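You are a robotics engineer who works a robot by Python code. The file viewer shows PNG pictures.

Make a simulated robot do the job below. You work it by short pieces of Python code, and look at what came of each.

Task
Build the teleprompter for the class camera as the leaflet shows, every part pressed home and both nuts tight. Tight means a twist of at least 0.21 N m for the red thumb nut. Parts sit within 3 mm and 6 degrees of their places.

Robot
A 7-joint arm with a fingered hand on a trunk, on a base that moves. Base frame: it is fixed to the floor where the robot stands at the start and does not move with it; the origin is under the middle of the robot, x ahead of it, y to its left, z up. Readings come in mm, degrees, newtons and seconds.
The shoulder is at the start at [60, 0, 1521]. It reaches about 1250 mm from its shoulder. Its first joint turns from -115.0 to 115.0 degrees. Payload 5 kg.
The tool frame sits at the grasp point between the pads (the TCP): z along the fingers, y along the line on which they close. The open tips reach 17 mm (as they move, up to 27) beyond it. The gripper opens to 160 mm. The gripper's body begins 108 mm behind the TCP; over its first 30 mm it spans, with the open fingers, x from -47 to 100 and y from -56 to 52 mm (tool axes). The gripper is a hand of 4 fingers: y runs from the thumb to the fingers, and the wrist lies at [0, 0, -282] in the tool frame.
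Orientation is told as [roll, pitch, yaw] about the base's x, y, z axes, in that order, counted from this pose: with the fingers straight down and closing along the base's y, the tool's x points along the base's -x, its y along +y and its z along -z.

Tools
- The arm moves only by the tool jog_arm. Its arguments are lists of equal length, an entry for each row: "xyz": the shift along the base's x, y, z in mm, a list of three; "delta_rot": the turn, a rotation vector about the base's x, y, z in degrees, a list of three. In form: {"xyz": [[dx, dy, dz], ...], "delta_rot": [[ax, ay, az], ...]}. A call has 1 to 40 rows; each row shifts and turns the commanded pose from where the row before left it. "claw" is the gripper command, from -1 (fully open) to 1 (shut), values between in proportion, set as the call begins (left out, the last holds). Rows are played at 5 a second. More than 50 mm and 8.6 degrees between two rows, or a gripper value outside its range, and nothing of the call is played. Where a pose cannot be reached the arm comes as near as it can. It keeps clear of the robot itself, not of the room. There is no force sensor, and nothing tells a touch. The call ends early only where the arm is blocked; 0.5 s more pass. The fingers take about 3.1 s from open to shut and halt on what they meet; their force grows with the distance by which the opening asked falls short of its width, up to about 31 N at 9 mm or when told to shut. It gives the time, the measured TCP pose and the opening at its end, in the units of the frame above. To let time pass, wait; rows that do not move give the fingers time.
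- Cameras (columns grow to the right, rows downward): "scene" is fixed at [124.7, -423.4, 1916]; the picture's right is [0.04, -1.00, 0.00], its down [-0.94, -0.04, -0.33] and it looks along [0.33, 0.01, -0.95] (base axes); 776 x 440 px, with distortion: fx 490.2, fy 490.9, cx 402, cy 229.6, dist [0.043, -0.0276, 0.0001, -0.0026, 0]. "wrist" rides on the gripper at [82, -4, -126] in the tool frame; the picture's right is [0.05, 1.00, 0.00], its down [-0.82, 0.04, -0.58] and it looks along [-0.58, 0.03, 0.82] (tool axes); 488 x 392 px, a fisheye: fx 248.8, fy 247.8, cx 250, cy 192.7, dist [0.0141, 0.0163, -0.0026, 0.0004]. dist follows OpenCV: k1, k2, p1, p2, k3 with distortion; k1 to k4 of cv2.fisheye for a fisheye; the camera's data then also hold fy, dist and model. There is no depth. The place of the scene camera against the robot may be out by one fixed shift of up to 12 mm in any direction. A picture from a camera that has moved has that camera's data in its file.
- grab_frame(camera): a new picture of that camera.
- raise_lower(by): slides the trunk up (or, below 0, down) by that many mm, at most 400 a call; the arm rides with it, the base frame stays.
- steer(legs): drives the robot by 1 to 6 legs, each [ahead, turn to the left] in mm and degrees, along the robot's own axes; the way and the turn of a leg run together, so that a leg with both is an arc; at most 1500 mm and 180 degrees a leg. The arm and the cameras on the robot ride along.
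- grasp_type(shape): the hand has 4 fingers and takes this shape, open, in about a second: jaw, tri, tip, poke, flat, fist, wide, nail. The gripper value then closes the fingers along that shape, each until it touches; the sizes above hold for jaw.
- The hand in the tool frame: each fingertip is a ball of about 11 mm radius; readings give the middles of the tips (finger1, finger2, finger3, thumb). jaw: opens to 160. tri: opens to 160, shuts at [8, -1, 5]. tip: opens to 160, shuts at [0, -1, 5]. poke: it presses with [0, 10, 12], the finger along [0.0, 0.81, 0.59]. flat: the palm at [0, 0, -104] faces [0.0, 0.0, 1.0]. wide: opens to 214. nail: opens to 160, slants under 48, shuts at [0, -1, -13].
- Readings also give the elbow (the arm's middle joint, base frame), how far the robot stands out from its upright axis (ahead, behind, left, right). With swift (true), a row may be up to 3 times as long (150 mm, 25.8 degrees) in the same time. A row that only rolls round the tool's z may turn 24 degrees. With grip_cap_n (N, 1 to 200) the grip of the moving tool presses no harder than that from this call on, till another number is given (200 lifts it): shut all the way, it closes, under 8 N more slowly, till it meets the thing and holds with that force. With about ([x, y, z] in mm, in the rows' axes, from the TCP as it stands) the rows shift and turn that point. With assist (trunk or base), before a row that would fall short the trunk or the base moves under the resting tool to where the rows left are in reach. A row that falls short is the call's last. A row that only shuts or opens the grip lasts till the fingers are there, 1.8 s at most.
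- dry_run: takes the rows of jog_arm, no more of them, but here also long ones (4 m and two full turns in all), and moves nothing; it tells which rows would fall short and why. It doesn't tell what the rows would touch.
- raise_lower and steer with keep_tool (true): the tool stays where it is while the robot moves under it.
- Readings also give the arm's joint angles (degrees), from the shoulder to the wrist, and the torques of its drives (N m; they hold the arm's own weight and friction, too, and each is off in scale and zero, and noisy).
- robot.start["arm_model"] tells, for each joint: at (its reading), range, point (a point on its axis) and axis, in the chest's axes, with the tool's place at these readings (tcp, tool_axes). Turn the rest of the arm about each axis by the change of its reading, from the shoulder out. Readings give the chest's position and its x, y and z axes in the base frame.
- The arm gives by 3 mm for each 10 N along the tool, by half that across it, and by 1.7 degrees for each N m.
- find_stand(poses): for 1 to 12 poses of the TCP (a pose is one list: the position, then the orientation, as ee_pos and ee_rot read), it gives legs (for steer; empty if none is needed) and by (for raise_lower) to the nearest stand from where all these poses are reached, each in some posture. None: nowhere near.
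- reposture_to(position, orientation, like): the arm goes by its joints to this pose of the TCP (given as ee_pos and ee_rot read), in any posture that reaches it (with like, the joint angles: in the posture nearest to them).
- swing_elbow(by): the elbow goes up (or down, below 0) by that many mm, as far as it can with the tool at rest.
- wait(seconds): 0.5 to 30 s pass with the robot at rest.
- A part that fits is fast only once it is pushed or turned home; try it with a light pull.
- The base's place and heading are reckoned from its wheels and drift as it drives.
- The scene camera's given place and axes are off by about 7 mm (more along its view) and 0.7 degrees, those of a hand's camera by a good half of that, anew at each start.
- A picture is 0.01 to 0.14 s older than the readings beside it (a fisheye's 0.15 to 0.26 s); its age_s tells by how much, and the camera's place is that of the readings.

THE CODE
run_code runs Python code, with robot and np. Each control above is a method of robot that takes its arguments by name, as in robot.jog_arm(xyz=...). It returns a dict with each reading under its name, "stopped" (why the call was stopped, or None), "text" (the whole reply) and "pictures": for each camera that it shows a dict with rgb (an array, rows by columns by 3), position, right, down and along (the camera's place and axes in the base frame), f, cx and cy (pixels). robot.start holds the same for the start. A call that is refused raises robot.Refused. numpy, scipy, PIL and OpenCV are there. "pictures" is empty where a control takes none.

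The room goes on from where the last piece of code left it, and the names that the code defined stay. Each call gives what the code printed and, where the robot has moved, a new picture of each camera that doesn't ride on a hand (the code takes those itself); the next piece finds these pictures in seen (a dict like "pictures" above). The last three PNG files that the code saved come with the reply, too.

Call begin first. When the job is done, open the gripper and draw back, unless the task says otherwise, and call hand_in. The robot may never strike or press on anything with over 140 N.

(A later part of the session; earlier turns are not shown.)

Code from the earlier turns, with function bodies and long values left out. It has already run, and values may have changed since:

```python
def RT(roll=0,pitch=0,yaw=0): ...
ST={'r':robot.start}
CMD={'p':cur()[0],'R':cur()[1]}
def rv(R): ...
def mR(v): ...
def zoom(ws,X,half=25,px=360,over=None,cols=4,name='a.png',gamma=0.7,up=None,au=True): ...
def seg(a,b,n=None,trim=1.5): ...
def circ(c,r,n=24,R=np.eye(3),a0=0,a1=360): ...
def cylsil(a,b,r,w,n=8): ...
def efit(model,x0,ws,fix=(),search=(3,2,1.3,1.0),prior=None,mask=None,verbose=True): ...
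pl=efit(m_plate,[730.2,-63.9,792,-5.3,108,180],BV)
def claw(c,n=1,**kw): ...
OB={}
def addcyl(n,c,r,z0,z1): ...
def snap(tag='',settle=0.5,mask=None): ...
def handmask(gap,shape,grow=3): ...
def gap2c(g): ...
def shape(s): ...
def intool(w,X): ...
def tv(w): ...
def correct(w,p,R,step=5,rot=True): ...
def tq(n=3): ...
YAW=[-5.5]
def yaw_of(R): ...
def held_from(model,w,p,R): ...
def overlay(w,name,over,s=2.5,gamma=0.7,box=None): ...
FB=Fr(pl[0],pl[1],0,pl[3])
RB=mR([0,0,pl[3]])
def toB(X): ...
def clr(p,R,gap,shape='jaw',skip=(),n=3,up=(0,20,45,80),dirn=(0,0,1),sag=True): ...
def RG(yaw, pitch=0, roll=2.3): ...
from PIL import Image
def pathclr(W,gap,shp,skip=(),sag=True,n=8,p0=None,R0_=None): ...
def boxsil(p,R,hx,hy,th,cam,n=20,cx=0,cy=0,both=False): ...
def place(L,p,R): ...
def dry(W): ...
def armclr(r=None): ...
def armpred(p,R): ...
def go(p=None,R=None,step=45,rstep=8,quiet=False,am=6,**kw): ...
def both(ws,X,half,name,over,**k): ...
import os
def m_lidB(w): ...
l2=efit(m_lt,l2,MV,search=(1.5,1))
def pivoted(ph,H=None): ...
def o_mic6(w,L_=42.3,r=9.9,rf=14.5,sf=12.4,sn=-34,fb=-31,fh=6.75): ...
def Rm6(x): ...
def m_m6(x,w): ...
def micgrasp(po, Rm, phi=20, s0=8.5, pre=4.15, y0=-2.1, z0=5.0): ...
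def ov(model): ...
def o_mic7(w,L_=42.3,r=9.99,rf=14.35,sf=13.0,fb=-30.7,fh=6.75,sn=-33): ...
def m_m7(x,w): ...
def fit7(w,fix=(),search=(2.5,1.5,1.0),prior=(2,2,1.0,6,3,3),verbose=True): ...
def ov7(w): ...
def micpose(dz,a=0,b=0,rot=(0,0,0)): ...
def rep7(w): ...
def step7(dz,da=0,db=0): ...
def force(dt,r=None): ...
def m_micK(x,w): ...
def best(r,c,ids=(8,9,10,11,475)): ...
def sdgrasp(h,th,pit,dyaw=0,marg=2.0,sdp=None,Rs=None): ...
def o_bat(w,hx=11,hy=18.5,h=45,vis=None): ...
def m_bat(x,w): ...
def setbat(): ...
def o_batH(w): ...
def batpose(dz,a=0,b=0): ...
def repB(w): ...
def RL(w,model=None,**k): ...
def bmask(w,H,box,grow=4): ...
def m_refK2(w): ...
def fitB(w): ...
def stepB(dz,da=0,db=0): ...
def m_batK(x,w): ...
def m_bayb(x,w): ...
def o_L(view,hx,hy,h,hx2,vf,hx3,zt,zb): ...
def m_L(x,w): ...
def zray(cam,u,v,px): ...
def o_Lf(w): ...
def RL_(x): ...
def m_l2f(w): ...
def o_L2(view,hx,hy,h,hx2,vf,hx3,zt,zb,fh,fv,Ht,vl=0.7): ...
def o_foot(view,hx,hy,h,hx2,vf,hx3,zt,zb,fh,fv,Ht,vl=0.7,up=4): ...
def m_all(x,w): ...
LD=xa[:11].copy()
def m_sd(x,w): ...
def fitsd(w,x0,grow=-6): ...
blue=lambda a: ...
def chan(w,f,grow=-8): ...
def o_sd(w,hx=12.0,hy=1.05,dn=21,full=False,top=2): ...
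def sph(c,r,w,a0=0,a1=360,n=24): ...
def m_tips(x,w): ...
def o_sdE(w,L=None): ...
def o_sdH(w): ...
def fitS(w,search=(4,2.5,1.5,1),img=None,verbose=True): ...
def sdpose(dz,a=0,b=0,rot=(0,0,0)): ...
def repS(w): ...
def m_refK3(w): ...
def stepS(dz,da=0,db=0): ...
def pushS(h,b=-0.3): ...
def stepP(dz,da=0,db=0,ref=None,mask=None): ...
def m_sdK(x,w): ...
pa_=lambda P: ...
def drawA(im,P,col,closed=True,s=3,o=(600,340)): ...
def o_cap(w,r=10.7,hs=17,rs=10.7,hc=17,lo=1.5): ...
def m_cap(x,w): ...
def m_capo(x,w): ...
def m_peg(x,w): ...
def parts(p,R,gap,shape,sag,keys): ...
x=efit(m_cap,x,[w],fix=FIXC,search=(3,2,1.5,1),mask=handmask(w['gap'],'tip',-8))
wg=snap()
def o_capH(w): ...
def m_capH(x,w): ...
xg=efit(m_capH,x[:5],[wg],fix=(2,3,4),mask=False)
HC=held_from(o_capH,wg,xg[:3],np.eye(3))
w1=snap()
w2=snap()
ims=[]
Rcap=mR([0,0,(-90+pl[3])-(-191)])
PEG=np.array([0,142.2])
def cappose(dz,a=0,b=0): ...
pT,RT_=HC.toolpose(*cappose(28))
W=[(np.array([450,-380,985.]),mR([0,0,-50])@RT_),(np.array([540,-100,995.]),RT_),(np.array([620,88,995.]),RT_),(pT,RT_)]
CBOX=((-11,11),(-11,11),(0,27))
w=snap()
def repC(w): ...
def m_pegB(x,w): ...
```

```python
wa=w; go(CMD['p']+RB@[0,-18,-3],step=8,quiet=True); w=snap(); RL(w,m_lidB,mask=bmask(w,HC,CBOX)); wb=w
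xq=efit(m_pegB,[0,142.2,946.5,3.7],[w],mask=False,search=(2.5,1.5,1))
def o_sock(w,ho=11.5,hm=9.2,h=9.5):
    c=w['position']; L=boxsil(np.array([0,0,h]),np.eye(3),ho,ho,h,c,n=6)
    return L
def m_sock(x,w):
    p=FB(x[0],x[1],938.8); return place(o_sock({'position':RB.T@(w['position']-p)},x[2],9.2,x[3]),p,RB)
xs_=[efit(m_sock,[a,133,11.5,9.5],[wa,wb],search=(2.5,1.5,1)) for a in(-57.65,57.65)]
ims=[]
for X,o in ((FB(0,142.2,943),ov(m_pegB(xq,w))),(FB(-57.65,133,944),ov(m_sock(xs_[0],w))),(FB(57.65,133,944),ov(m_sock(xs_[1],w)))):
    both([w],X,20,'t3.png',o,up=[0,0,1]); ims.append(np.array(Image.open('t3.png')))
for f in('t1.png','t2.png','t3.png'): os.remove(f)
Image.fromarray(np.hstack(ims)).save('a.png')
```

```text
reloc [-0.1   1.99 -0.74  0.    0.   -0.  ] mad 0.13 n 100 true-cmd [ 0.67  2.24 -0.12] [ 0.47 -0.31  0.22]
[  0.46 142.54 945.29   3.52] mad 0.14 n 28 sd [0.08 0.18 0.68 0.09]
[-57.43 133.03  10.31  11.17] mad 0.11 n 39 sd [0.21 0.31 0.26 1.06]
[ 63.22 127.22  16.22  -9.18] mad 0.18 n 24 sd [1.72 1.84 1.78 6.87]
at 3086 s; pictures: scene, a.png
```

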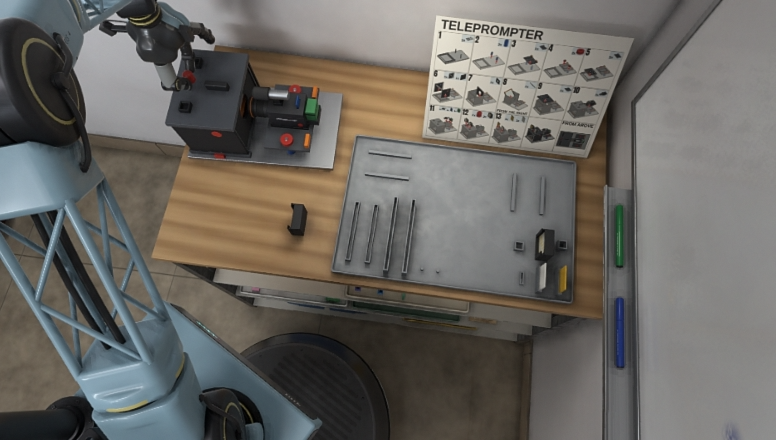

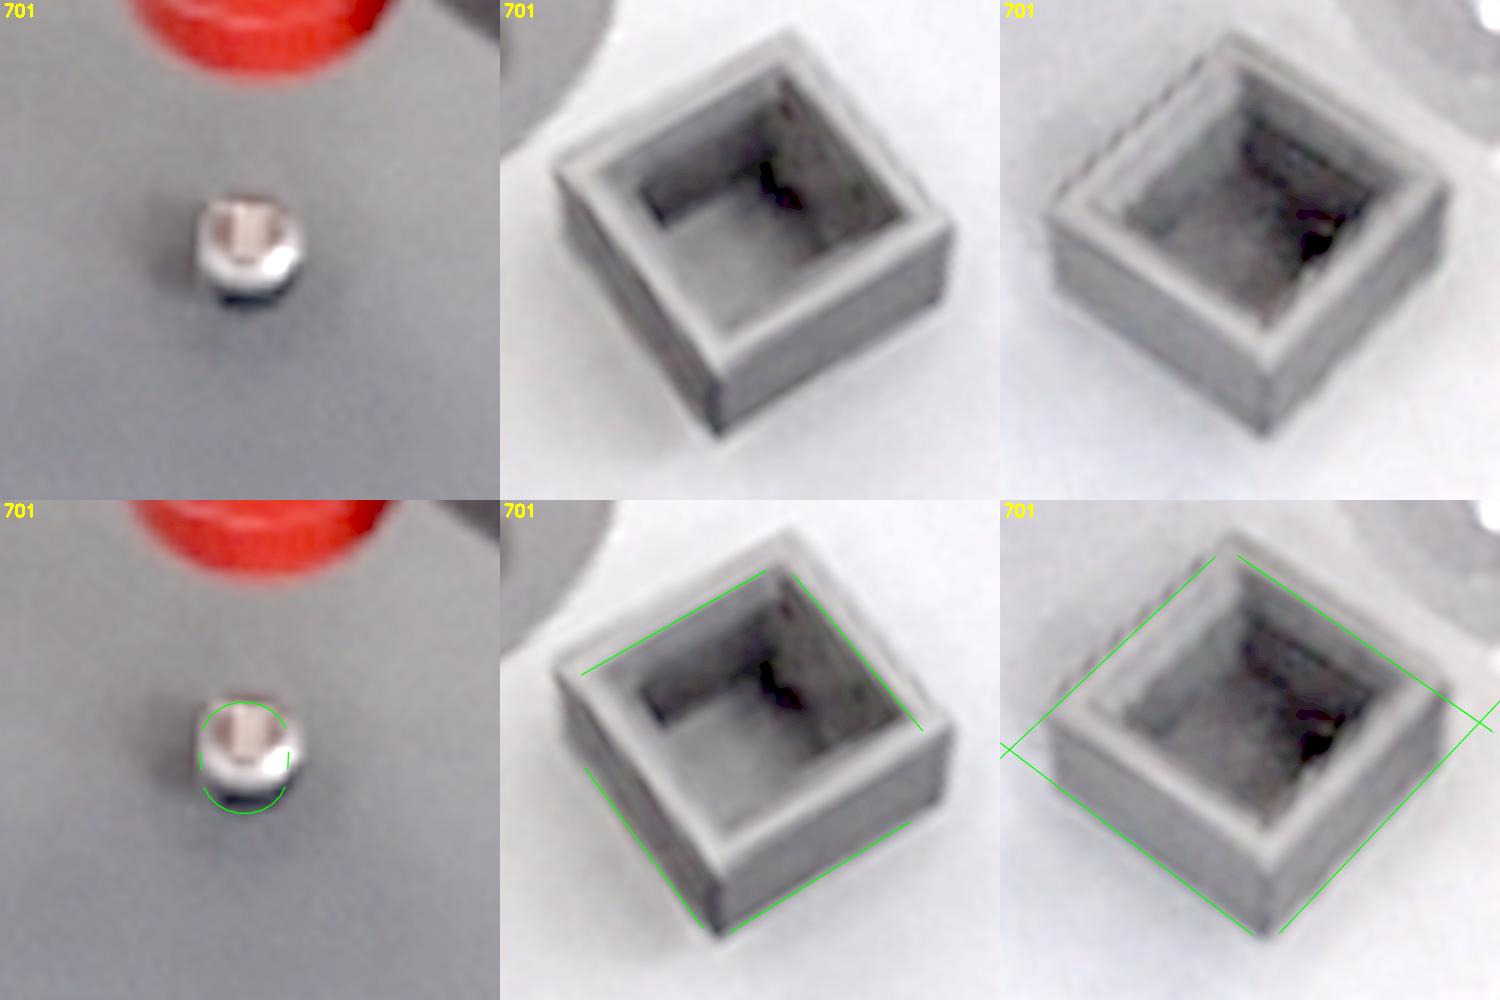

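```python
PEG=np.array([0.15,142.4]); HC.p=HC.p+np.array([-0.2,0,0.4])
correct(w,*HC.toolpose(*cappose(16)),step=6); w=snap(); RL(w,m_lidB,mask=bmask(w,HC,CBOX),verbose=False); repC(w)
correct(w,*HC.toolpose(*cappose(10)),step=3); w=snap(); RL(w,m_lidB,mask=bmask(w,HC,CBOX),verbose=False); repC(w)
red=lambda a:(a[...,0]-a[...,1])*1.5+20
def chkC(w):
    t=tv(w); t['fi']=chan(w,red)['fi']; x=efit(lambda x,w_:place(o_capH({'position':HC.R.T@(w_['position']-HC.p)}),HC.p+HC.R@x,HC.R),np.zeros(3),[t],fix=(2,),mask=False,verbose=False); return x
print(chkC(wg),chkC(w))
t0=tq(3)
def stepC(dz,da=0,db=0):
    go(CMD['p']+RB@[da,db,dz],step=1.5,quiet=True); t=tq(2); w=snap(settle=0); RL(w,m_lidB,mask=bmask(w,HC,CBOX),verbose=False); repC(w); w['F']=force(t-t0); print('   true-cmd',w['tp']-w['cmd_p'],'F',w['F'],'in hand',chkC(w)); return w
e=toB(HC.world(w)[0])[:2]-PEG
ws=[stepC(-1.8,-0.7*e[0],-0.7*e[1]),stepC(-1.8)]
ims=[]
for w in ws:
    zoom([w],FB(0,142.4,952),half=28,px=600,name='t1.png',up=[0,0,1],gamma=0.55,over=[(c[0],(0,255,0)) for c in HC.over(w)]); ims.append(np.array(Image.open('t1.png')))
os.remove('t1.png'); Image.fromarray(np.hstack(ims)).save('a.png')
```

```text
rot [-0.09  0.15  0.22] base [-0.6   0.01 15.44]
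rot [-0.06  0.14  0.22] base [-0.2   0.34  9.88]
[-0.16  0.09  0.  ] [ 0.26 -0.32  0.  ]
rot [-0.04  0.12  0.25] base [ 0.18 -0.68  8.6 ]
   true-cmd [ 0.18  1.89 -0.28] F [-0.78 -1.8  -0.58] in hand [ 0.28 -0.26  0.  ]
rot [-0.06  0.15  0.2 ] base [ 0.08 -0.05  6.11]
   true-cmd [ 0.12  2.53 -0.97] F [ 0.37 -1.27  1.48] in hand [0.25 0.04 0.  ]
at 3094 s; pictures: scene, a.png
```

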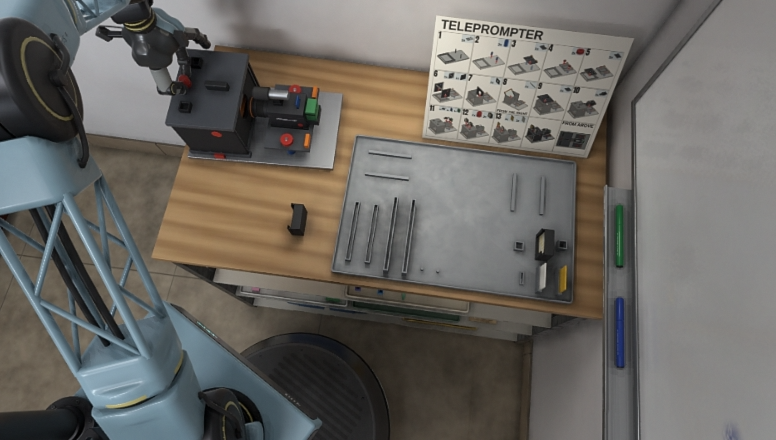

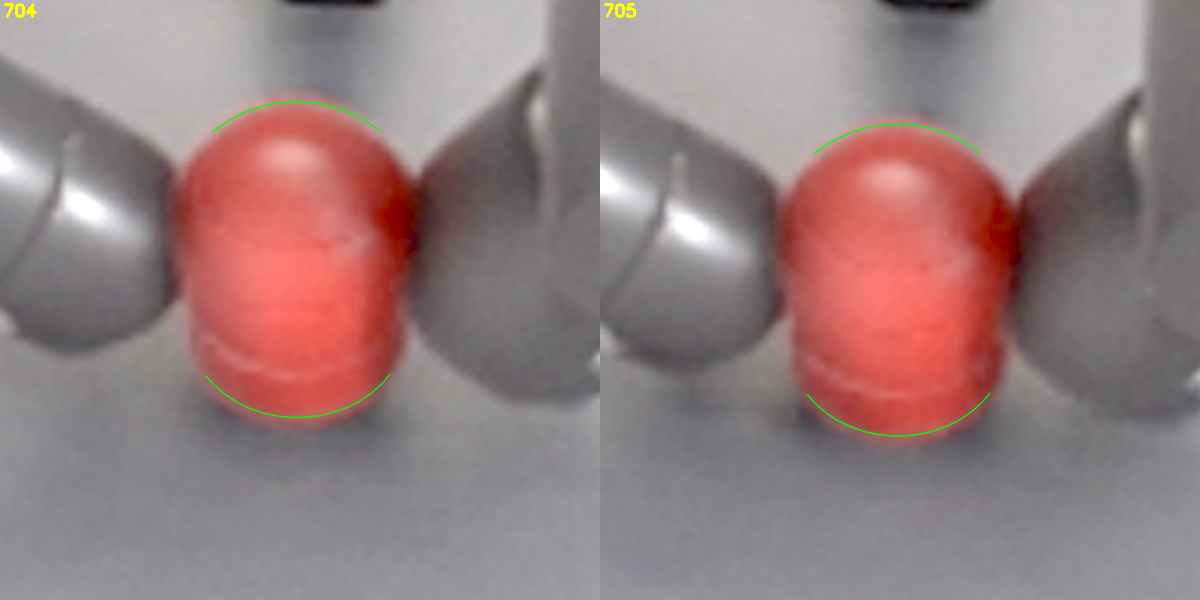

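```python
ws=[]
for i in range(6):
    w=stepC(-1.5); ws.append(w)
    if w['F'][2]<-5: break
ims=[]
for w in ws[-3:]:
    zoom([w],FB(0,142.4,952),half=28,px=540,name='t1.png',up=[0,0,1],gamma=0.55,over=[(c[0],(0,255,0)) for c in HC.over(w)]); ims.append(np.array(Image.open('t1.png')))
os.remove('t1.png'); Image.fromarray(np.hstack(ims)).save('a.png')
```

```text
rot [0.   0.2  0.22] base [0.12 0.19 5.05]
   true-cmd [ 0.19  2.74 -0.53] F [ 0.42 -0.71  1.17] in hand [ 0.26 -0.04  0.  ]
rot [-0.01  0.15  0.27] base [ 0.06 -0.1   3.22]
   true-cmd [ 0.1   2.46 -0.86] F [ 2.16 -0.62 -1.41] in hand [ 0.3  -0.03  0.  ]
rot [-0.04  0.15  0.17] base [0.05 0.21 2.06]
   true-cmd [ 0.11  2.79 -0.52] F [ 0.64 -0.28  0.02] in hand [0.21 0.09 0.  ]
rot [-0.05  0.23  0.24] base [-0.07  0.23  1.41]
   true-cmd [0.02 2.82 0.33] F [ 1.11  0.51 -1.95] in hand [ 0.13 -0.07  0.  ]
rot [-0.01  0.25  0.22] base [-0.23  0.15  1.18]
   true-cmd [-0.14  2.74  1.59] F [ 1.53 -1.58 -4.97] in hand [ 0.07 -0.14  0.  ]
rot [0.01 0.32 0.22] base [-0.27  0.13  1.11]
   true-cmd [-0.16  2.71  3.03] F [-3.05 -2.36 -6.37] in hand [ 0.01 -0.26  0.  ]
at 3103 s; pictures: scene, a.png
```

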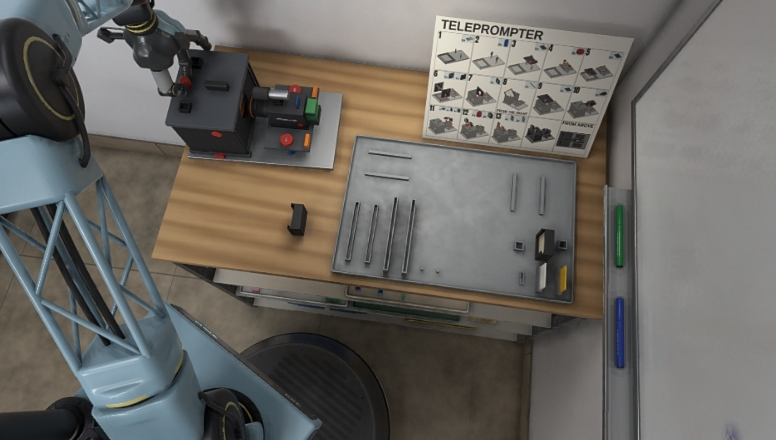

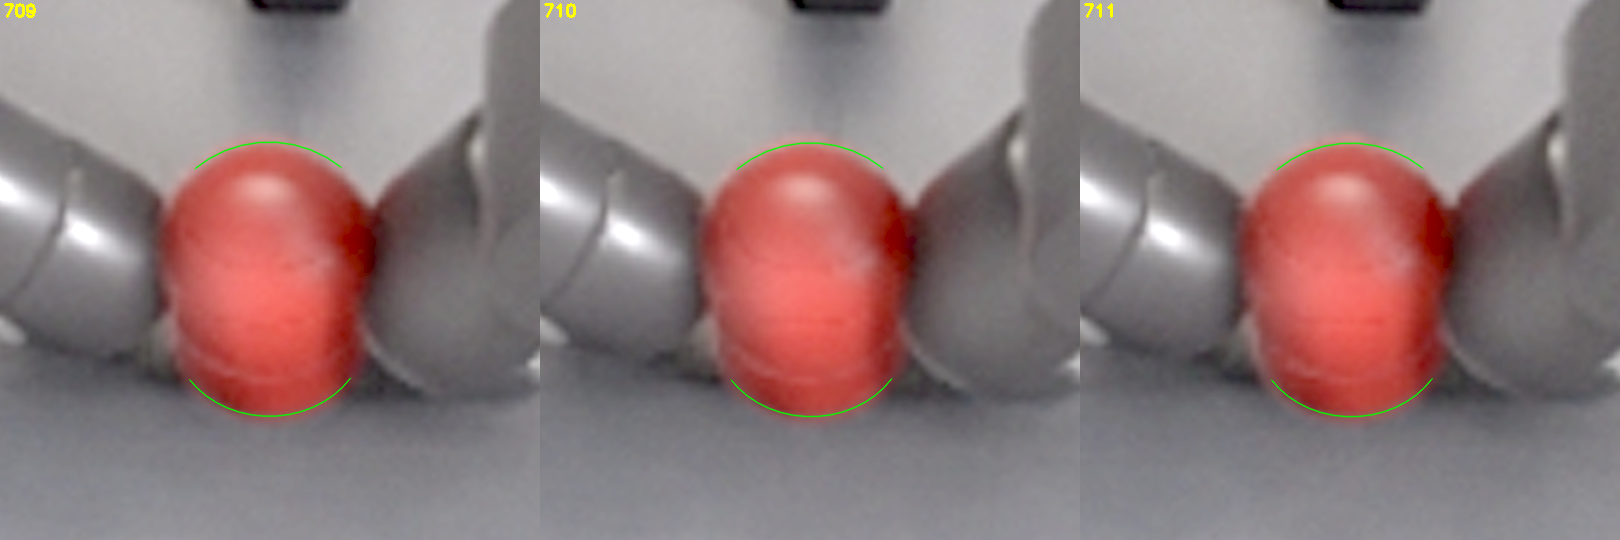

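```python
go(CMD['p']+[0,0,4.0],step=1.5,quiet=True); claw(gap2c(36),3,grip_cap_n=200); w=snap(); RL(w,m_lidB,verbose=False)
def m_capB(x,w): p=FB(x[0],x[1],938.8+x[2]); return place(o_cap({'position':w['position']-p},10.6,14.45,11.82,14.45),p,np.eye(3))
ca=w; xa_=efit(m_capB,[0.15,142.4,0.5],[w],fix=(1,),mask=handmask(w['gap'],'tip',-8))
go(CMD['p']+[0,0,36],step=8,quiet=True); claw(1,4); w=snap(); RL(w,m_lidB,verbose=False); print(armclr())
Rp=RB@RG(-90,0,0.5)
def pushC(h): return FB(PEG[0],PEG[1],938.8+h)-Rp@[0.25,-0.3,17.5],Rp
correct(w,*pushC(29),step=4); t0=tq(3)
def stepQ(dz,X,da=0,db=0,ref=m_lidB):
    go(CMD['p']+RB@[da,db,dz],step=1.5,quiet=True); t=tq(2); w=snap(settle=0); RL(w,ref,verbose=False); w['F']=force(t-t0)
    print('tip',toB(w['tp']+w['tR']@[0.25,-0.3,17.5])-X,'true-cmd',w['tp']-w['cmd_p'],'F',w['F']); return w
ws=[]
for i in range(10):
    w=stepQ(-2,np.r_[PEG,938.8]); ws.append(w)
    if w['F'][2]<-20 or (w['tp']-w['cmd_p'])[2]>8: break
zoom([ws[0],ws[len(ws)//2],ws[-1]],FB(0,142.4,958),half=30,px=540,name='a.png',up=[0,0,1],gamma=0.55)
```

```text
[ -0.01 142.4    0.06] mad 0.16 n 52 sd [0.05 0.13]
(53.6, 'shelf')
tip [-0.41 -0.58 27.52] true-cmd [ 0.74  2.47 -0.47] F [-0.63 -0.23  0.08]
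tip [-0.59 -0.62 26.75] true-cmd [0.52 2.44 0.76] F [-2.08  0.14 -3.08]
tip [-0.53 -0.67 26.57] true-cmd [0.62 2.37 2.58] F [-3.95 -0.34 -6.22]
tip [-0.21 -0.71 26.29] true-cmd [0.93 2.32 4.3 ] F [-6.57 -1.3  -9.05]
tip [ 0.08 -0.61 26.08] true-cmd [1.2  2.4  6.09] F [ -5.22  -0.17 -14.35]
tip [ 0.42 -0.56 25.73] true-cmd [1.53 2.42 7.74] F [ -5.32  -0.61 -18.32]
tip [ 0.62 -0.56 25.57] true-cmd [1.71 2.41 9.57] F [ -6.92  -1.47 -19.79]
at 3124 s; pictures: scene, a.png
```

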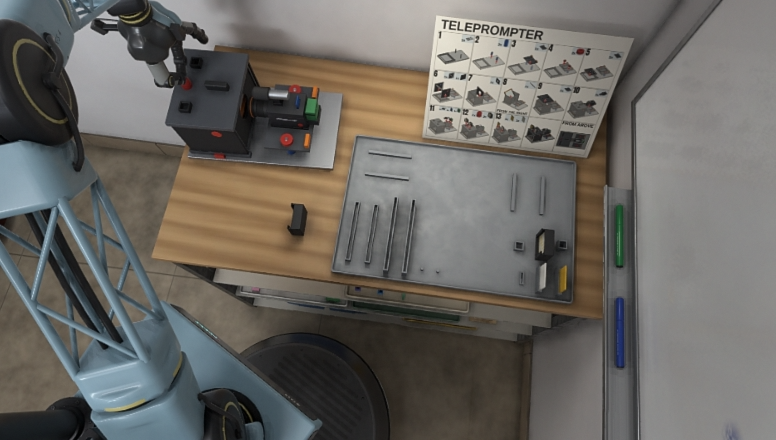

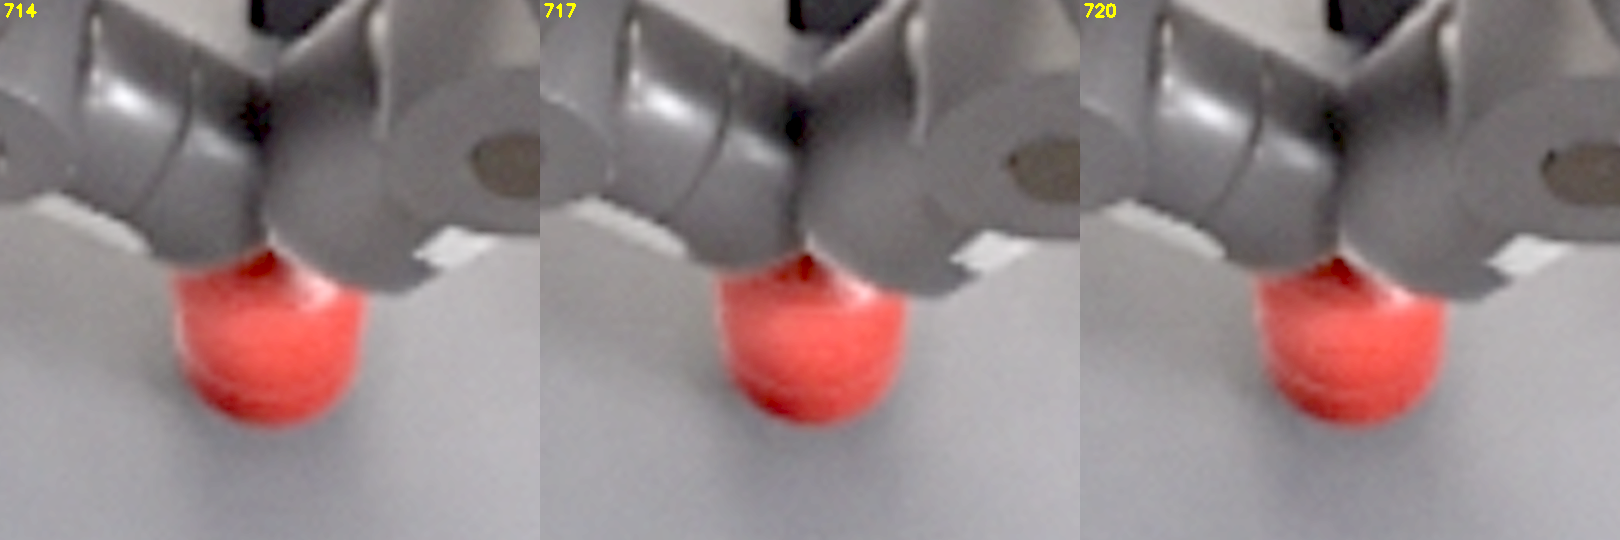

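```python
go(CMD['p']+[0,0,14],step=3,quiet=True); claw(gap2c(33),3); w=snap(); RL(w,m_lidB,verbose=False)
Rq=RB@RG(-90,0,1.8); correct(w,FB(PEG[0],PEG[1],938.8+15.3)-Rq@[0.27,0.3,5],Rq,step=6); w=snap(); RL(w,m_lidB,verbose=False)
xa_=efit(m_capB,[0.15,142.4,0],[w],fix=(1,),mask=handmask(w['gap'],'tip',-8)); print(intool(w,FB(PEG[0],PEG[1],938.8+15.3)))
claw(1,1,grip_cap_n=5); claw(1,2); claw(1,2,grip_cap_n=12); t0=tq(3); w0=snap(); RL(w0,m_lidB,verbose=False); print(w0['tp']-w0['cmd_p'])
def m_capB2(x,w): p=FB(x[0],x[1],938.8+x[2]); return place(o_capH({'position':w['position']-p}),p,np.eye(3))
ws=[w0]
for i in range(3):
    w=stepQ(1.0,np.r_[PEG,938.8]); ws.append(w); efit(m_capB2,[0.15,142.4,0],[w],fix=(1,),mask=False)
zoom([ws[0],ws[-1]],FB(0,142.4,952),half=30,px=540,name='a.png',up=[0,0,1],gamma=0.55,over=ov(m_capB2([0.15,142.4,0],w)))
```

```text
[ -0.23 142.4    0.58] mad 0.13 n 52 sd [0.05 0.14]
[0.56 1.33 5.2 ]
[-0.56  1.97 -1.57]
tip [-1.12 -0.11  2.82] true-cmd [-0.39  2.02 -2.41] F [-0.37  0.72  4.19]
[ -0.12 142.4    0.59] mad 0.12 n 26 sd [0.13 0.11]
tip [-0.91 -0.1   3.09] true-cmd [-0.17  2.01 -3.14] F [1.46 1.18 6.52]
[ -0.05 142.4    0.6 ] mad 0.15 n 26 sd [0.15 0.12]
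tip [-0.72  0.11  5.75] true-cmd [ 0.02  2.22 -1.49] F [0.27 0.72 1.6 ]
[  0.22 142.4    2.99] mad 0.19 n 26 sd [0.16 0.14]
at 3139 s; pictures: scene, a.png
```

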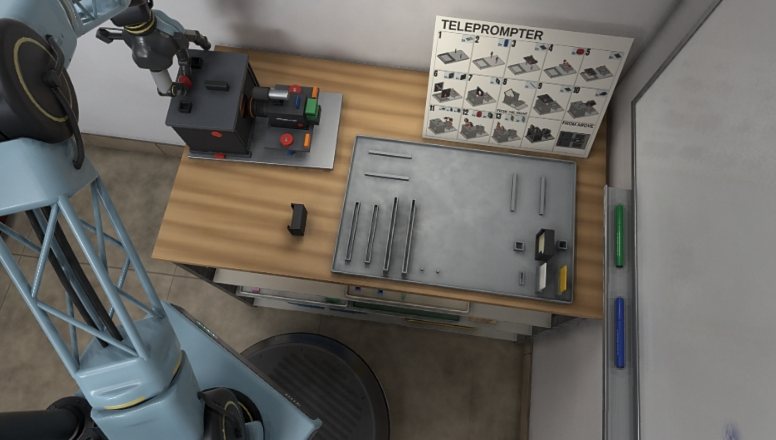

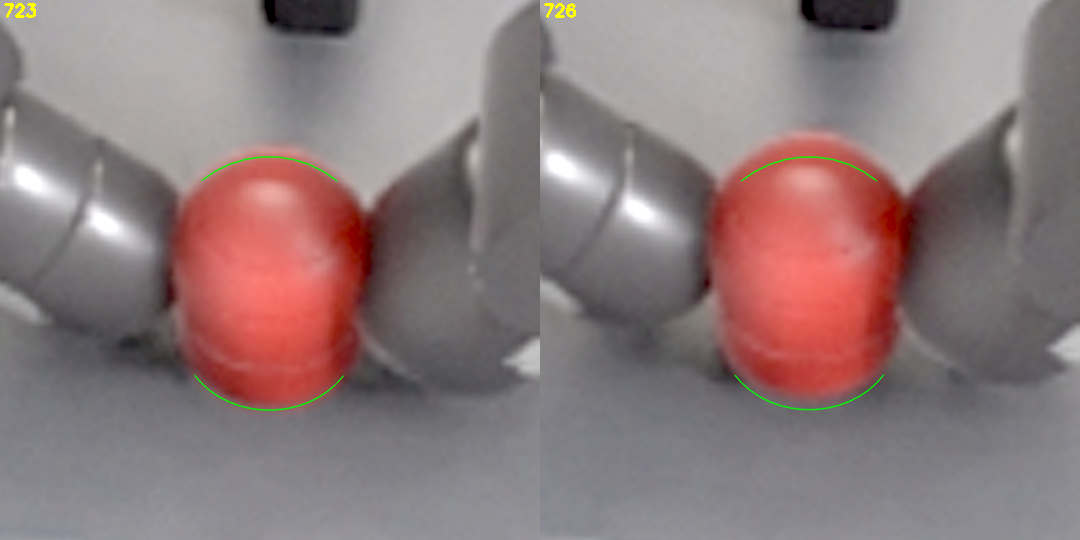

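```python
w=stepQ(-2.5,np.r_[PEG,938.8]); w=stepQ(-2,np.r_[PEG,938.8]); efit(m_capB2,[0.15,142.4,0],[w],fix=(1,),mask=False)
go(CMD['p']+[0,0,1.0],step=1.5,quiet=True); claw(gap2c(36),3,grip_cap_n=200)
go(CMD['p']+[0,0,36],step=8,quiet=True); claw(1,4); w=snap(); RL(w,m_lidB,verbose=False)
correct(w,*pushC(29),step=4); t0=tq(3); ws=[]
for i in range(10):
    w=stepQ(-2,np.r_[PEG,938.8]); ws.append(w)
    if w['F'][2]<-21 or (w['tp']-w['cmd_p'])[2]>9: break
go(CMD['p']+[0,0,14],step=3,quiet=True); go(CMD['p']+[0,0,12],step=6,quiet=True); claw(gap2c(60),3); w=snap(); RL(w,m_lidB,verbose=False)
xa_=efit(m_capB,[0.15,142.4,0],[w],fix=(1,),mask=handmask(w['gap'],'tip',-8)); print(armclr())
zoom([ws[-1],w],FB(0,142.4,955),half=30,px=540,name='a.png',up=[0,0,1],gamma=0.55,over=ov(m_capB([0.15,142.4,0],w)))
```

```text
tip [-0.67  0.23  3.89] true-cmd [ 0.07  2.33 -0.84] F [0.81 0.9  0.83]
tip [-1.23  0.18  2.62] true-cmd [-0.48  2.31 -0.11] F [-0.62  0.87 -1.28]
[ -0.11 142.4    0.06] mad 0.10 n 26 sd [0.13 0.12]
tip [-0.19  0.01 27.03] true-cmd [ 0.28  2.57 -0.94] F [-0.3  -0.88  1.09]
tip [ 0.02 -0.86 25.69] true-cmd [ 0.42  1.68 -0.28] F [ 0.1  -0.05 -2.45]
tip [ 0.3  -0.72 24.16] true-cmd [0.72 1.79 0.19] F [ 1.14  0.83 -5.73]
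tip [ 0.23 -0.69 23.98] true-cmd [0.65 1.82 2.01] F [ 0.07 -0.29 -8.49]
tip [ 0.04 -0.64 23.65] true-cmd [0.43 1.91 3.69] F [-5.2  -0.41 -9.31]
tip [-0.2  -0.63 23.51] true-cmd [0.14 1.94 5.55] F [ -6.34  -2.17 -13.84]
tip [-0.27 -0.66 23.44] true-cmd [0.07 1.91 7.47] F [ -4.98  -1.35 -16.82]
tip [-0.3  -0.66 23.18] true-cmd [0.03 1.9  9.21] F [ -5.97  -2.11 -20.1 ]
[ -0.45 142.4   -0.35] mad 0.12 n 52 sd [0.05 0.2 ]
(51.4, 'shelf')
at 3169 s; pictures: scene, a.png
```

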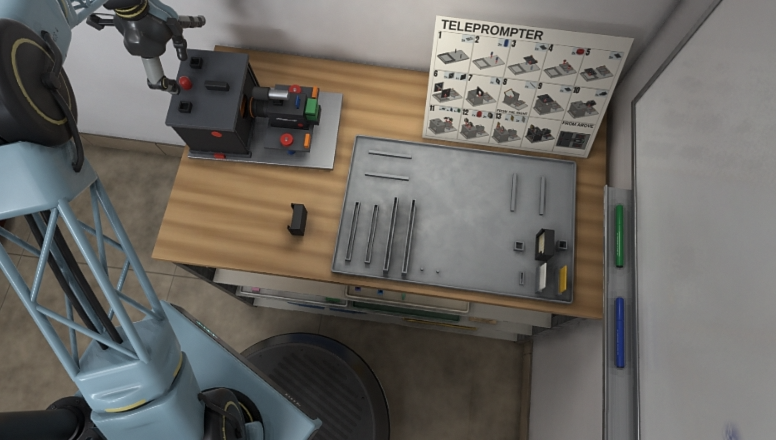

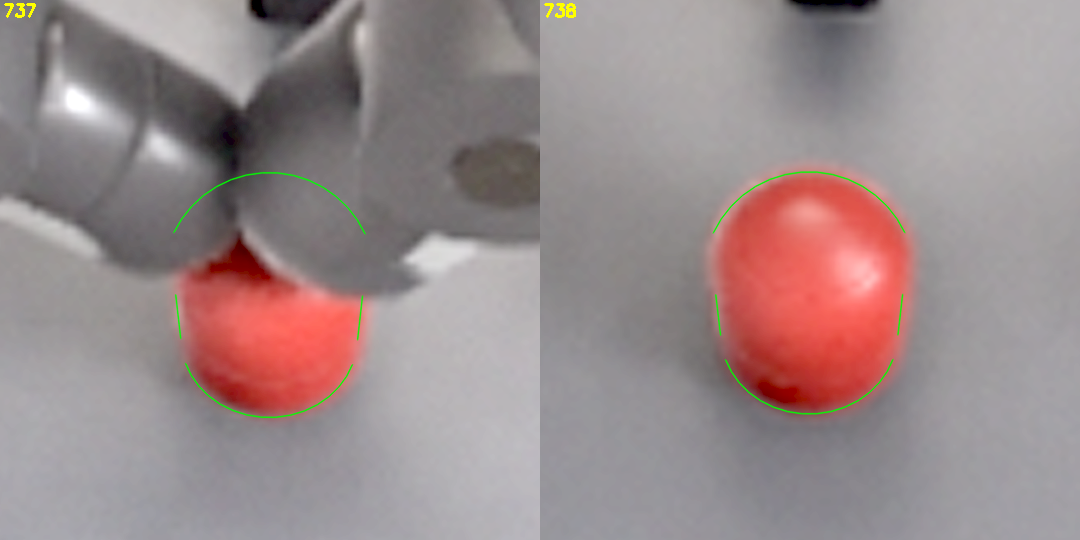

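```python
claw(gap2c(33),3); correct(w,FB(PEG[0]-0.3,PEG[1],938.8+15.6)-Rq@[0.27,0.3,5],Rq,step=6); t0=tq(4); w=snap(); RL(w,m_lidB,verbose=False)
xa_=efit(m_capB2,[0.15,142.4,0],[w],fix=(1,),mask=False); print(intool(w,FB(PEG[0],PEG[1],938.8+15.6)),w['tp']-w['cmd_p'])
claw(1,1,grip_cap_n=4); claw(1,2); claw(1,2,grip_cap_n=7); t=tq(4); w0=snap(); RL(w0,m_lidB,verbose=False); print(w0['tp']-w0['cmd_p'],force(t-t0)); efit(m_capB2,[0.15,142.4,0],[w0],fix=(1,),mask=False)
lag0=(w['tp']-w['cmd_p'])[2]
for i in range(3):
    w1=stepQ(0.7,np.r_[PEG,938.8]); efit(m_capB2,[0.15,142.4,0],[w1],fix=(1,),mask=False)
    if (w1['tp']-w1['cmd_p'])[2]-lag0<-1.1: break
print(force(tq(6)-t0))
```

```text
[ -0.19 142.4    0.59] mad 0.09 n 26 sd [0.11 0.11]
[0.04 0.98 5.5 ] [-0.06  1.98 -0.73]
[ 0.39  1.95 -0.87] [-1.71 -0.03  1.27]
[ -0.06 142.4    0.65] mad 0.11 n 26 sd [0.12 0.12]
tip [-0.42  0.19  3.42] true-cmd [ 0.39  1.95 -1.56] F [-1.93  0.76  0.25]
[ -0.07 142.4    0.67] mad 0.10 n 26 sd [0.11 0.11]
tip [-0.55  0.18  3.52] true-cmd [ 0.26  1.95 -2.17] F [-1.65  0.16  0.22]
[ -0.18 142.4    0.65] mad 0.11 n 26 sd [0.12 0.12]
[-3.23  0.49  1.98]
at 3186 s; pictures: scene
```

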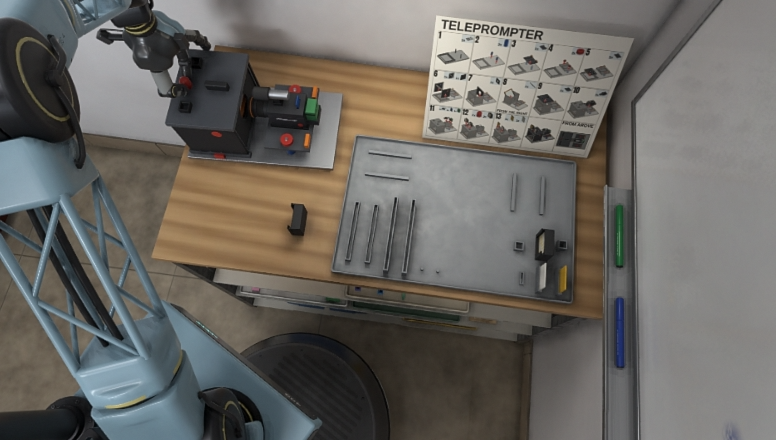

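```python
go(CMD['p']+[0,0,-1.4],step=1.5,quiet=True); claw(gap2c(36),3,grip_cap_n=200); go(CMD['p']+[0,0,38],step=8,quiet=True)
w=snap(); RL(w,m_lidB,verbose=False); efit(m_capB,[0.15,142.4,0],[w],fix=(1,),mask=handmask(w['gap'],'tip',-8))
OB.pop('cap'); OB.pop('pegB'); addcyl('capB',FB(0.1,142.4)[:2],10.7,938.8,965.3)
go([600,70,1000],step=25,quiet=True)
print(l2)
def lgrasp(pt,Rl,pit,dep=16,roll=2.3):
    R=Rl@RG(0,pit,roll); return pt+Rl@[0,3.7,-dep]-R@[0,0,5],R
SOCK={'F':np.array([57.65,133.0]),'N':np.array([-57.65,133.0])}
def lpose(k,dz,a=0,b=0): return FB(SOCK[k][0]+a,SOCK[k][1]+b,938.8+66.07+dz),RB
for pit in (-10,-15,-20):
  for dep in (14,17):
    p,R=lgrasp(np.array(l2[:3]),mR([0,0,l2[3]]),pit,dep); p2,R2=lgrasp(*lpose('F',0),pit,dep)
    print(pit,dep,clr(p,R,40,'jaw',skip=('light2','light2r1','light2r2'),n=3,sag=False),'|',clr(p2,R2,40,'jaw',n=2,sag=False),armpred(p2+[0,0,22],R2))
```

```text
[ -0.4  142.4   -0.38] mad 0.15 n 52 sd [0.06 0.18]
[ 440.84 -740.65  852.99   -6.28   30.31   10.22]
-10 14 [(14.6, 'ledge'), (22.7, 'white'), (23.5, 'whold')] | [(22.6, 'capB'), (33.0, 'sockF')] (34.2, 'shelf')
-10 17 [(14.6, 'ledge'), (22.0, 'whold'), (22.7, 'white')] | [(20.8, 'capB'), (30.2, 'sockF')] (36.4, 'shelf')
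-15 14 [(14.7, 'ledge'), (22.5, 'whold'), (23.0, 'white')] | [(21.4, 'capB'), (33.0, 'sockF')] (50.5, 'shelf')
-15 17 [(14.7, 'ledge'), (21.1, 'whold'), (23.0, 'white')] | [(19.9, 'capB'), (30.2, 'sockF')] (52.4, 'shelf')
-20 14 [(14.7, 'ledge'), (21.7, 'whold'), (23.4, 'white')] | [(20.6, 'capB'), (31.0, 'lidB')] (69.2, 'shelf')
-20 17 [(14.7, 'ledge'), (20.5, 'whold'), (22.7, 'light1h')] | [(19.3, 'capB'), (28.0, 'lidB')] (71.4, 'shelf')
at 3192 s; pictures: scene
```

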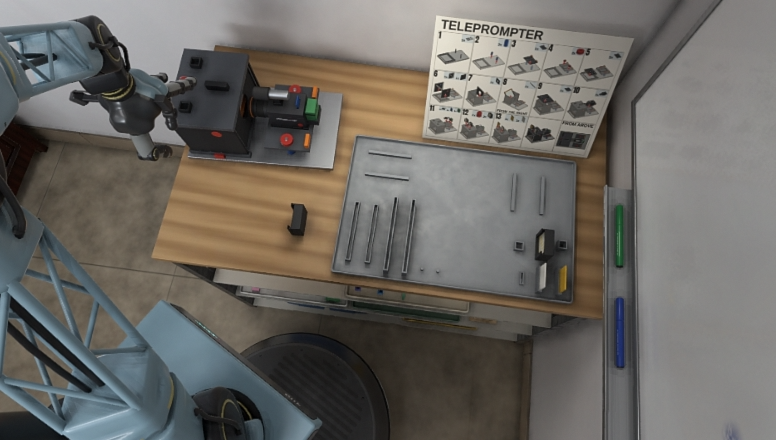

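```python
PITL=-18; DEPL=17
pg,Rg=lgrasp(np.array(l2[:3]),mR([0,0,l2[3]]),PITL,DEPL); p2,R2=lgrasp(*lpose('F',0),PITL,DEPL)
W=[(np.array([560,-200,1000.]),RT(0,0,-60)),(np.array([480,-560,960.]),RT(0,0,-10)),(pg+[0,25,90],Rg),(pg+[0,0,45],Rg),(pg,Rg),(pg+[0,0,60],Rg),(np.array([520,-620,1000.]),Rg),(np.array([640,-250,1030.]),R2),(np.array([690,75,1030.]),R2),(p2+[0,0,36],R2),(p2,R2)]
print(pathclr(W,42,'jaw',skip=('light2','light2r1','light2r2'),sag=False),dry(W),[armpred(*v) for v in W])
```

```text
[(53.1, 'lidB'), (130.0, 'ghold'), (57.2, 'ledge'), (14.4, 'ledge'), (14.2, 'ledge'), (14.2, 'ledge'), (39.1, 'ledge'), (124.0, 'micB'), (63.4, 'sockN'), (40.8, 'capB'), (20.1, 'capB')] every row is in reach
fingertips at the last pose, as now bent (base frame): [[790.0, 198.0, 1000.0], [821.0, 101.0, 987.0], [848.0, 193.0, 1017.0], [818.0, 42.0, 985.0]] [(159.3, 'shelf'), (215.1, 'shelf'), (120.8, 'rwall'), (96.0, 'rwall'), (96.0, 'rwall'), (96.0, 'rwall'), (221.0, 'rwall'), (151.9, 'shelf'), (139.9, 'shelf'), (53.7, 'shelf'), (77.9, 'shelf')]
at 3192 s; pictures: scene
```

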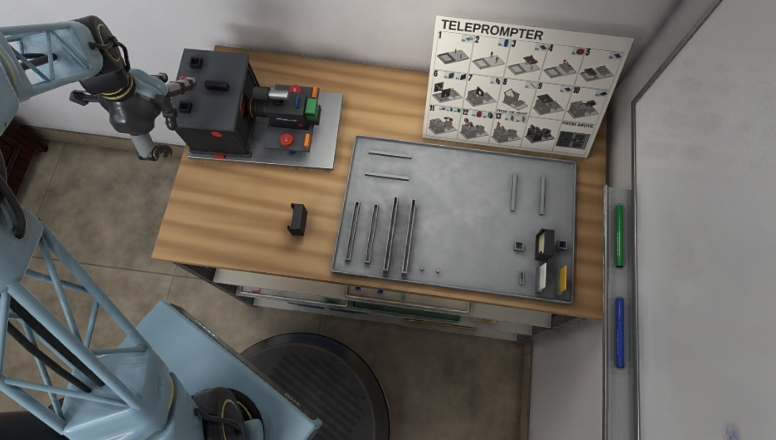

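```python
go(CMD['p']+[-30,-60,0],quiet=True); go(*W[0],quiet=True); go(*W[1],quiet=True); YAW[0]=-6
shape('jaw'); claw(gap2c(42),5); print(ST['r']['finger_gap'],armclr())
go(*W[2],step=25,quiet=True); print(armclr(),ST['r']['elbow']); go(pg+[0,0,35],Rg,step=15,quiet=True); print(armclr(),ST['r']['elbow'])
w=snap()
def o_Ln(w):
    hx,hy,h,hx2,vf=LD[:5]
    return [seg([hx,-hy+2,0],[hx,hy-2,0],8),seg([-hx+2,-hy,0],[hx-2,-hy,0],16),seg([-hx,-hy,-3],[-hx,-hy,-h+3],14),seg([-hx2,-hy+2,-h],[-hx2,vf-2,-h],10),seg([-hx2,vf,-6],[-hx2,vf,-h+2],12),seg([-20,hy,0],[hx-9,hy,0],12)]
def m_Ln(x,w): return place(o_Ln(w),x[:3],RL_(x))
x=efit(m_Ln,np.r_[l2[0],l2[1],852.3,l2[3],0,0],[w],fix=(2,4,5),search=(4,2.5,1.5,1),mask=handmask(w['gap'],'jaw',-2))
both([w],x[:3]+[0,0,-20],50,'a.png',ov(m_Ln(x,w)),up=[0,0,1]); os.remove('t1.png'); os.remove('t2.png'); overlay(w,'b.png',[],s=2)
```

```text
42.6 (214.5, 'shelf')
(120.2, 'rwall') [131.8, -448.5, 1503.7]
(95.4, 'rwall') [139.0, -485.3, 1466.6]
[ 441.08 -742.25  852.3    -6.24    0.      0.  ] mad 0.24 n 69 sd [0.1  0.07 0.18]
at 3206 s; pictures: scene, a.png, b.png
```

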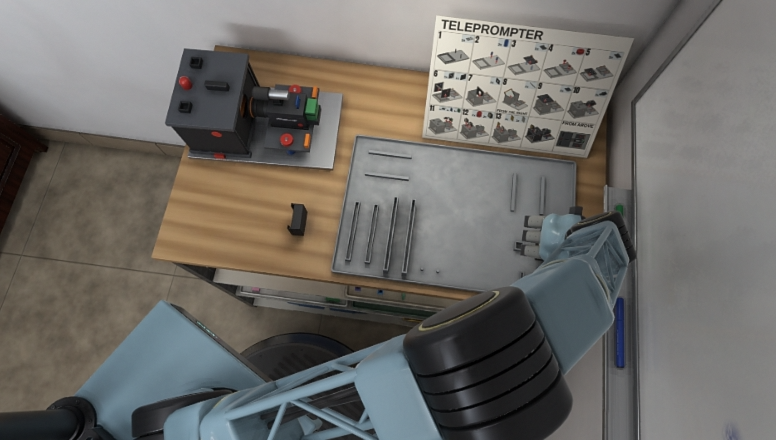

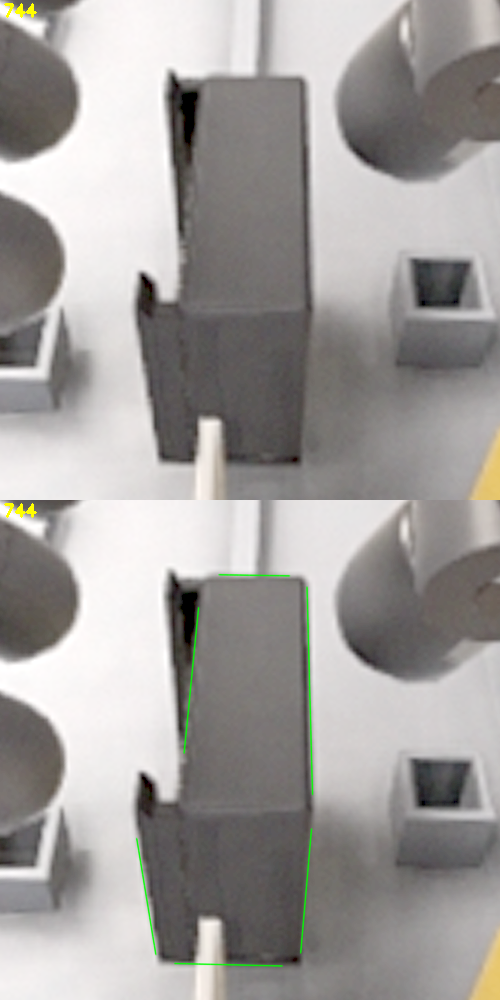

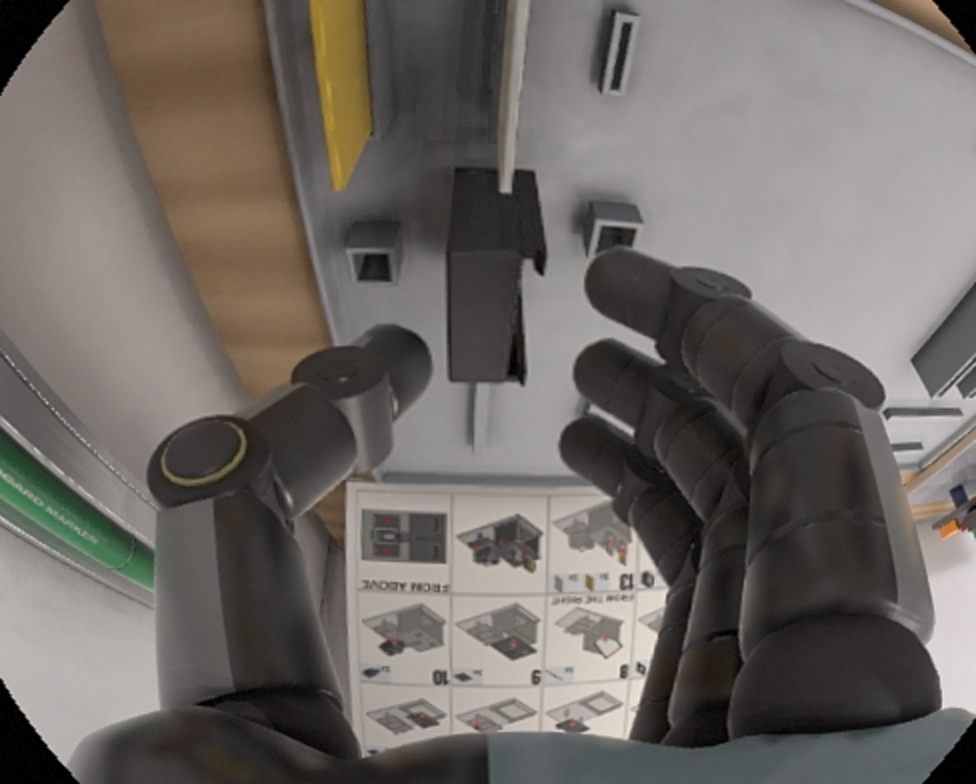

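```python
pg,Rg=lgrasp(x[:3],RL_(x),PITL,DEPL); correct(w,pg+[0,0,12],Rg,step=8); w=snap(); x=efit(m_Ln,x,[w],fix=(2,4,5),search=(3,2,1.5,1),mask=handmask(w['gap'],'jaw',-3))
pg,Rg=lgrasp(x[:3],RL_(x),PITL,DEPL); correct(w,pg,Rg,step=4); w=snap(); x=efit(m_Ln,x,[w],fix=(2,4,5),search=(3,2,1.5,1),mask=handmask(w['gap'],'jaw',-4))
print(intool(w,x[:3]+RL_(x)@[0,3.7,-DEPL]),'tips in light',(w['tp']+w['tips']@w['tR'].T-x[:3])@RL_(x))
both([w],x[:3]+[0,0,-20],50,'a.png',ov(m_Ln(x,w)),up=[0,0,1]); os.remove('t1.png'); os.remove('t2.png')
```

```text
[ 442.31 -742.91  852.3    -6.11    0.      0.  ] mad 0.25 n 69 sd [0.16 0.06 0.15]
[ 442.   -742.14  852.3    -5.86    0.      0.  ] mad 0.15 n 70 sd [0.16 0.04 0.11]
[-0.57 -0.92  4.83] tips in light [[-29.22  35.79 -26.47]
 [ -0.31  36.45 -17.39]
 [ 28.4   35.31  -8.65]
 [  0.38 -29.46 -17.92]]
at 3209 s; pictures: scene, a.png
```

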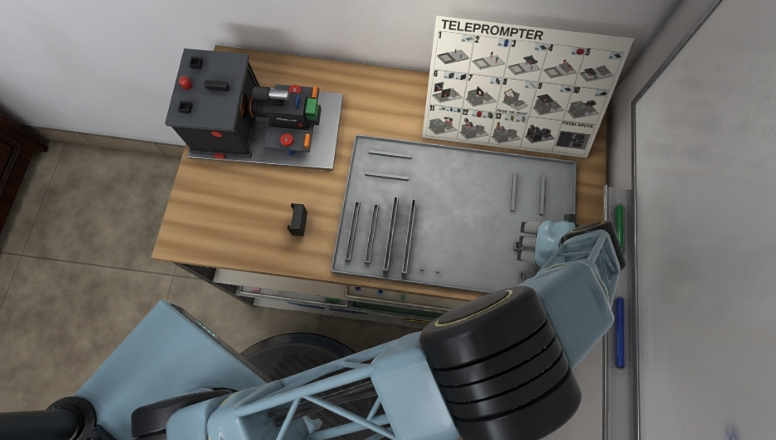

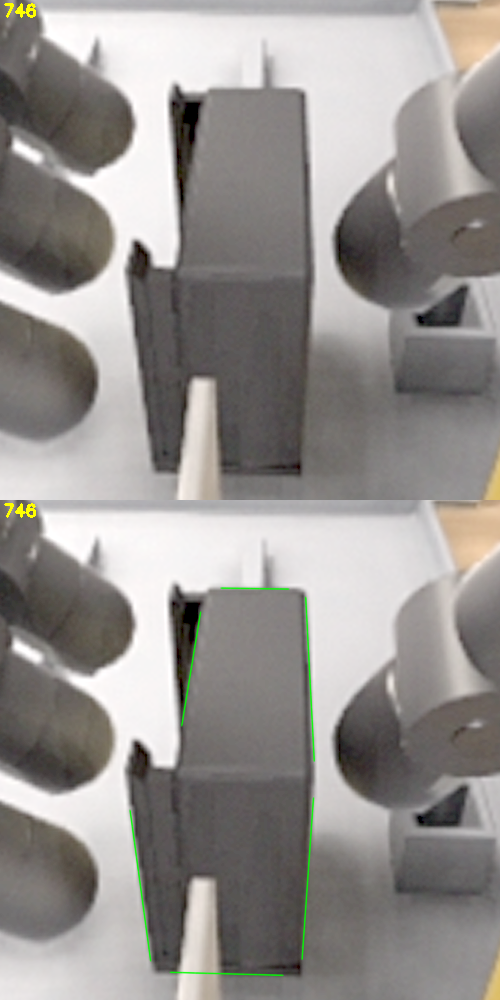

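```python
x0=x.copy(); t0=tq(3)
claw(1,1,grip_cap_n=5); claw(1,2); claw(1,2,grip_cap_n=14); wg=snap(); print(wg['gap'],'F',force(tq(3)-t0))
def o_LnH(w):
    hx,hy,h,hx2,vf=LD[:5]
    return [seg([hx,-hy+2,0],[hx,hy-2,0],8),seg([-hx+2,-hy,0],[-hx+10,-hy,0],4),seg([5,-hy,0],[hx-2,-hy,0],7),seg([-hx,-hy,-3],[-hx,-hy,-h+3],16),seg([-hx2,-hy+2,-h],[-hx2,vf-2,-h],12),seg([-hx2,vf,-3],[-hx2,vf,-12],3),seg([-hx2,vf,-42],[-hx2,vf,-h+2],3),seg([-hx,-hy+2,0],[-hx,hy-2,0],8)]
def m_LnH(x,w): return place(o_LnH(w),x[:3],RL_(x))
xg=efit(m_LnH,x0,[wg],fix=(2,5),search=(3,2,1.5,1),mask=False); print('moved',xg-x0,'tips in light',(wg['tp']+wg['tips']@wg['tR'].T-xg[:3])@RL_(xg))
HL=held_from(o_LnH,wg,xg[:3],RL_(xg)); HL.R0=HL.R.copy()
both([wg],x[:3]+[0,0,-20],50,'a.png',ov(m_LnH(xg,wg)),up=[0,0,1]); os.remove('t1.png'); os.remove('t2.png')
```

```text
23.7 F [ 0.98 -0.85  0.15]
[ 442.06 -741.99  852.3    -5.65   -0.39    0.  ] mad 0.24 n 57 sd [0.11 0.08 0.18 0.21]
moved [ 0.06  0.15  0.    0.2  -0.39  0.  ] tips in light [[-28.76  25.98 -26.26]
 [ -1.01  18.85 -17.91]
 [ 28.18  25.59  -7.98]
 [ -0.54 -20.98 -17.74]]
at 3215 s; pictures: scene, a.png
```

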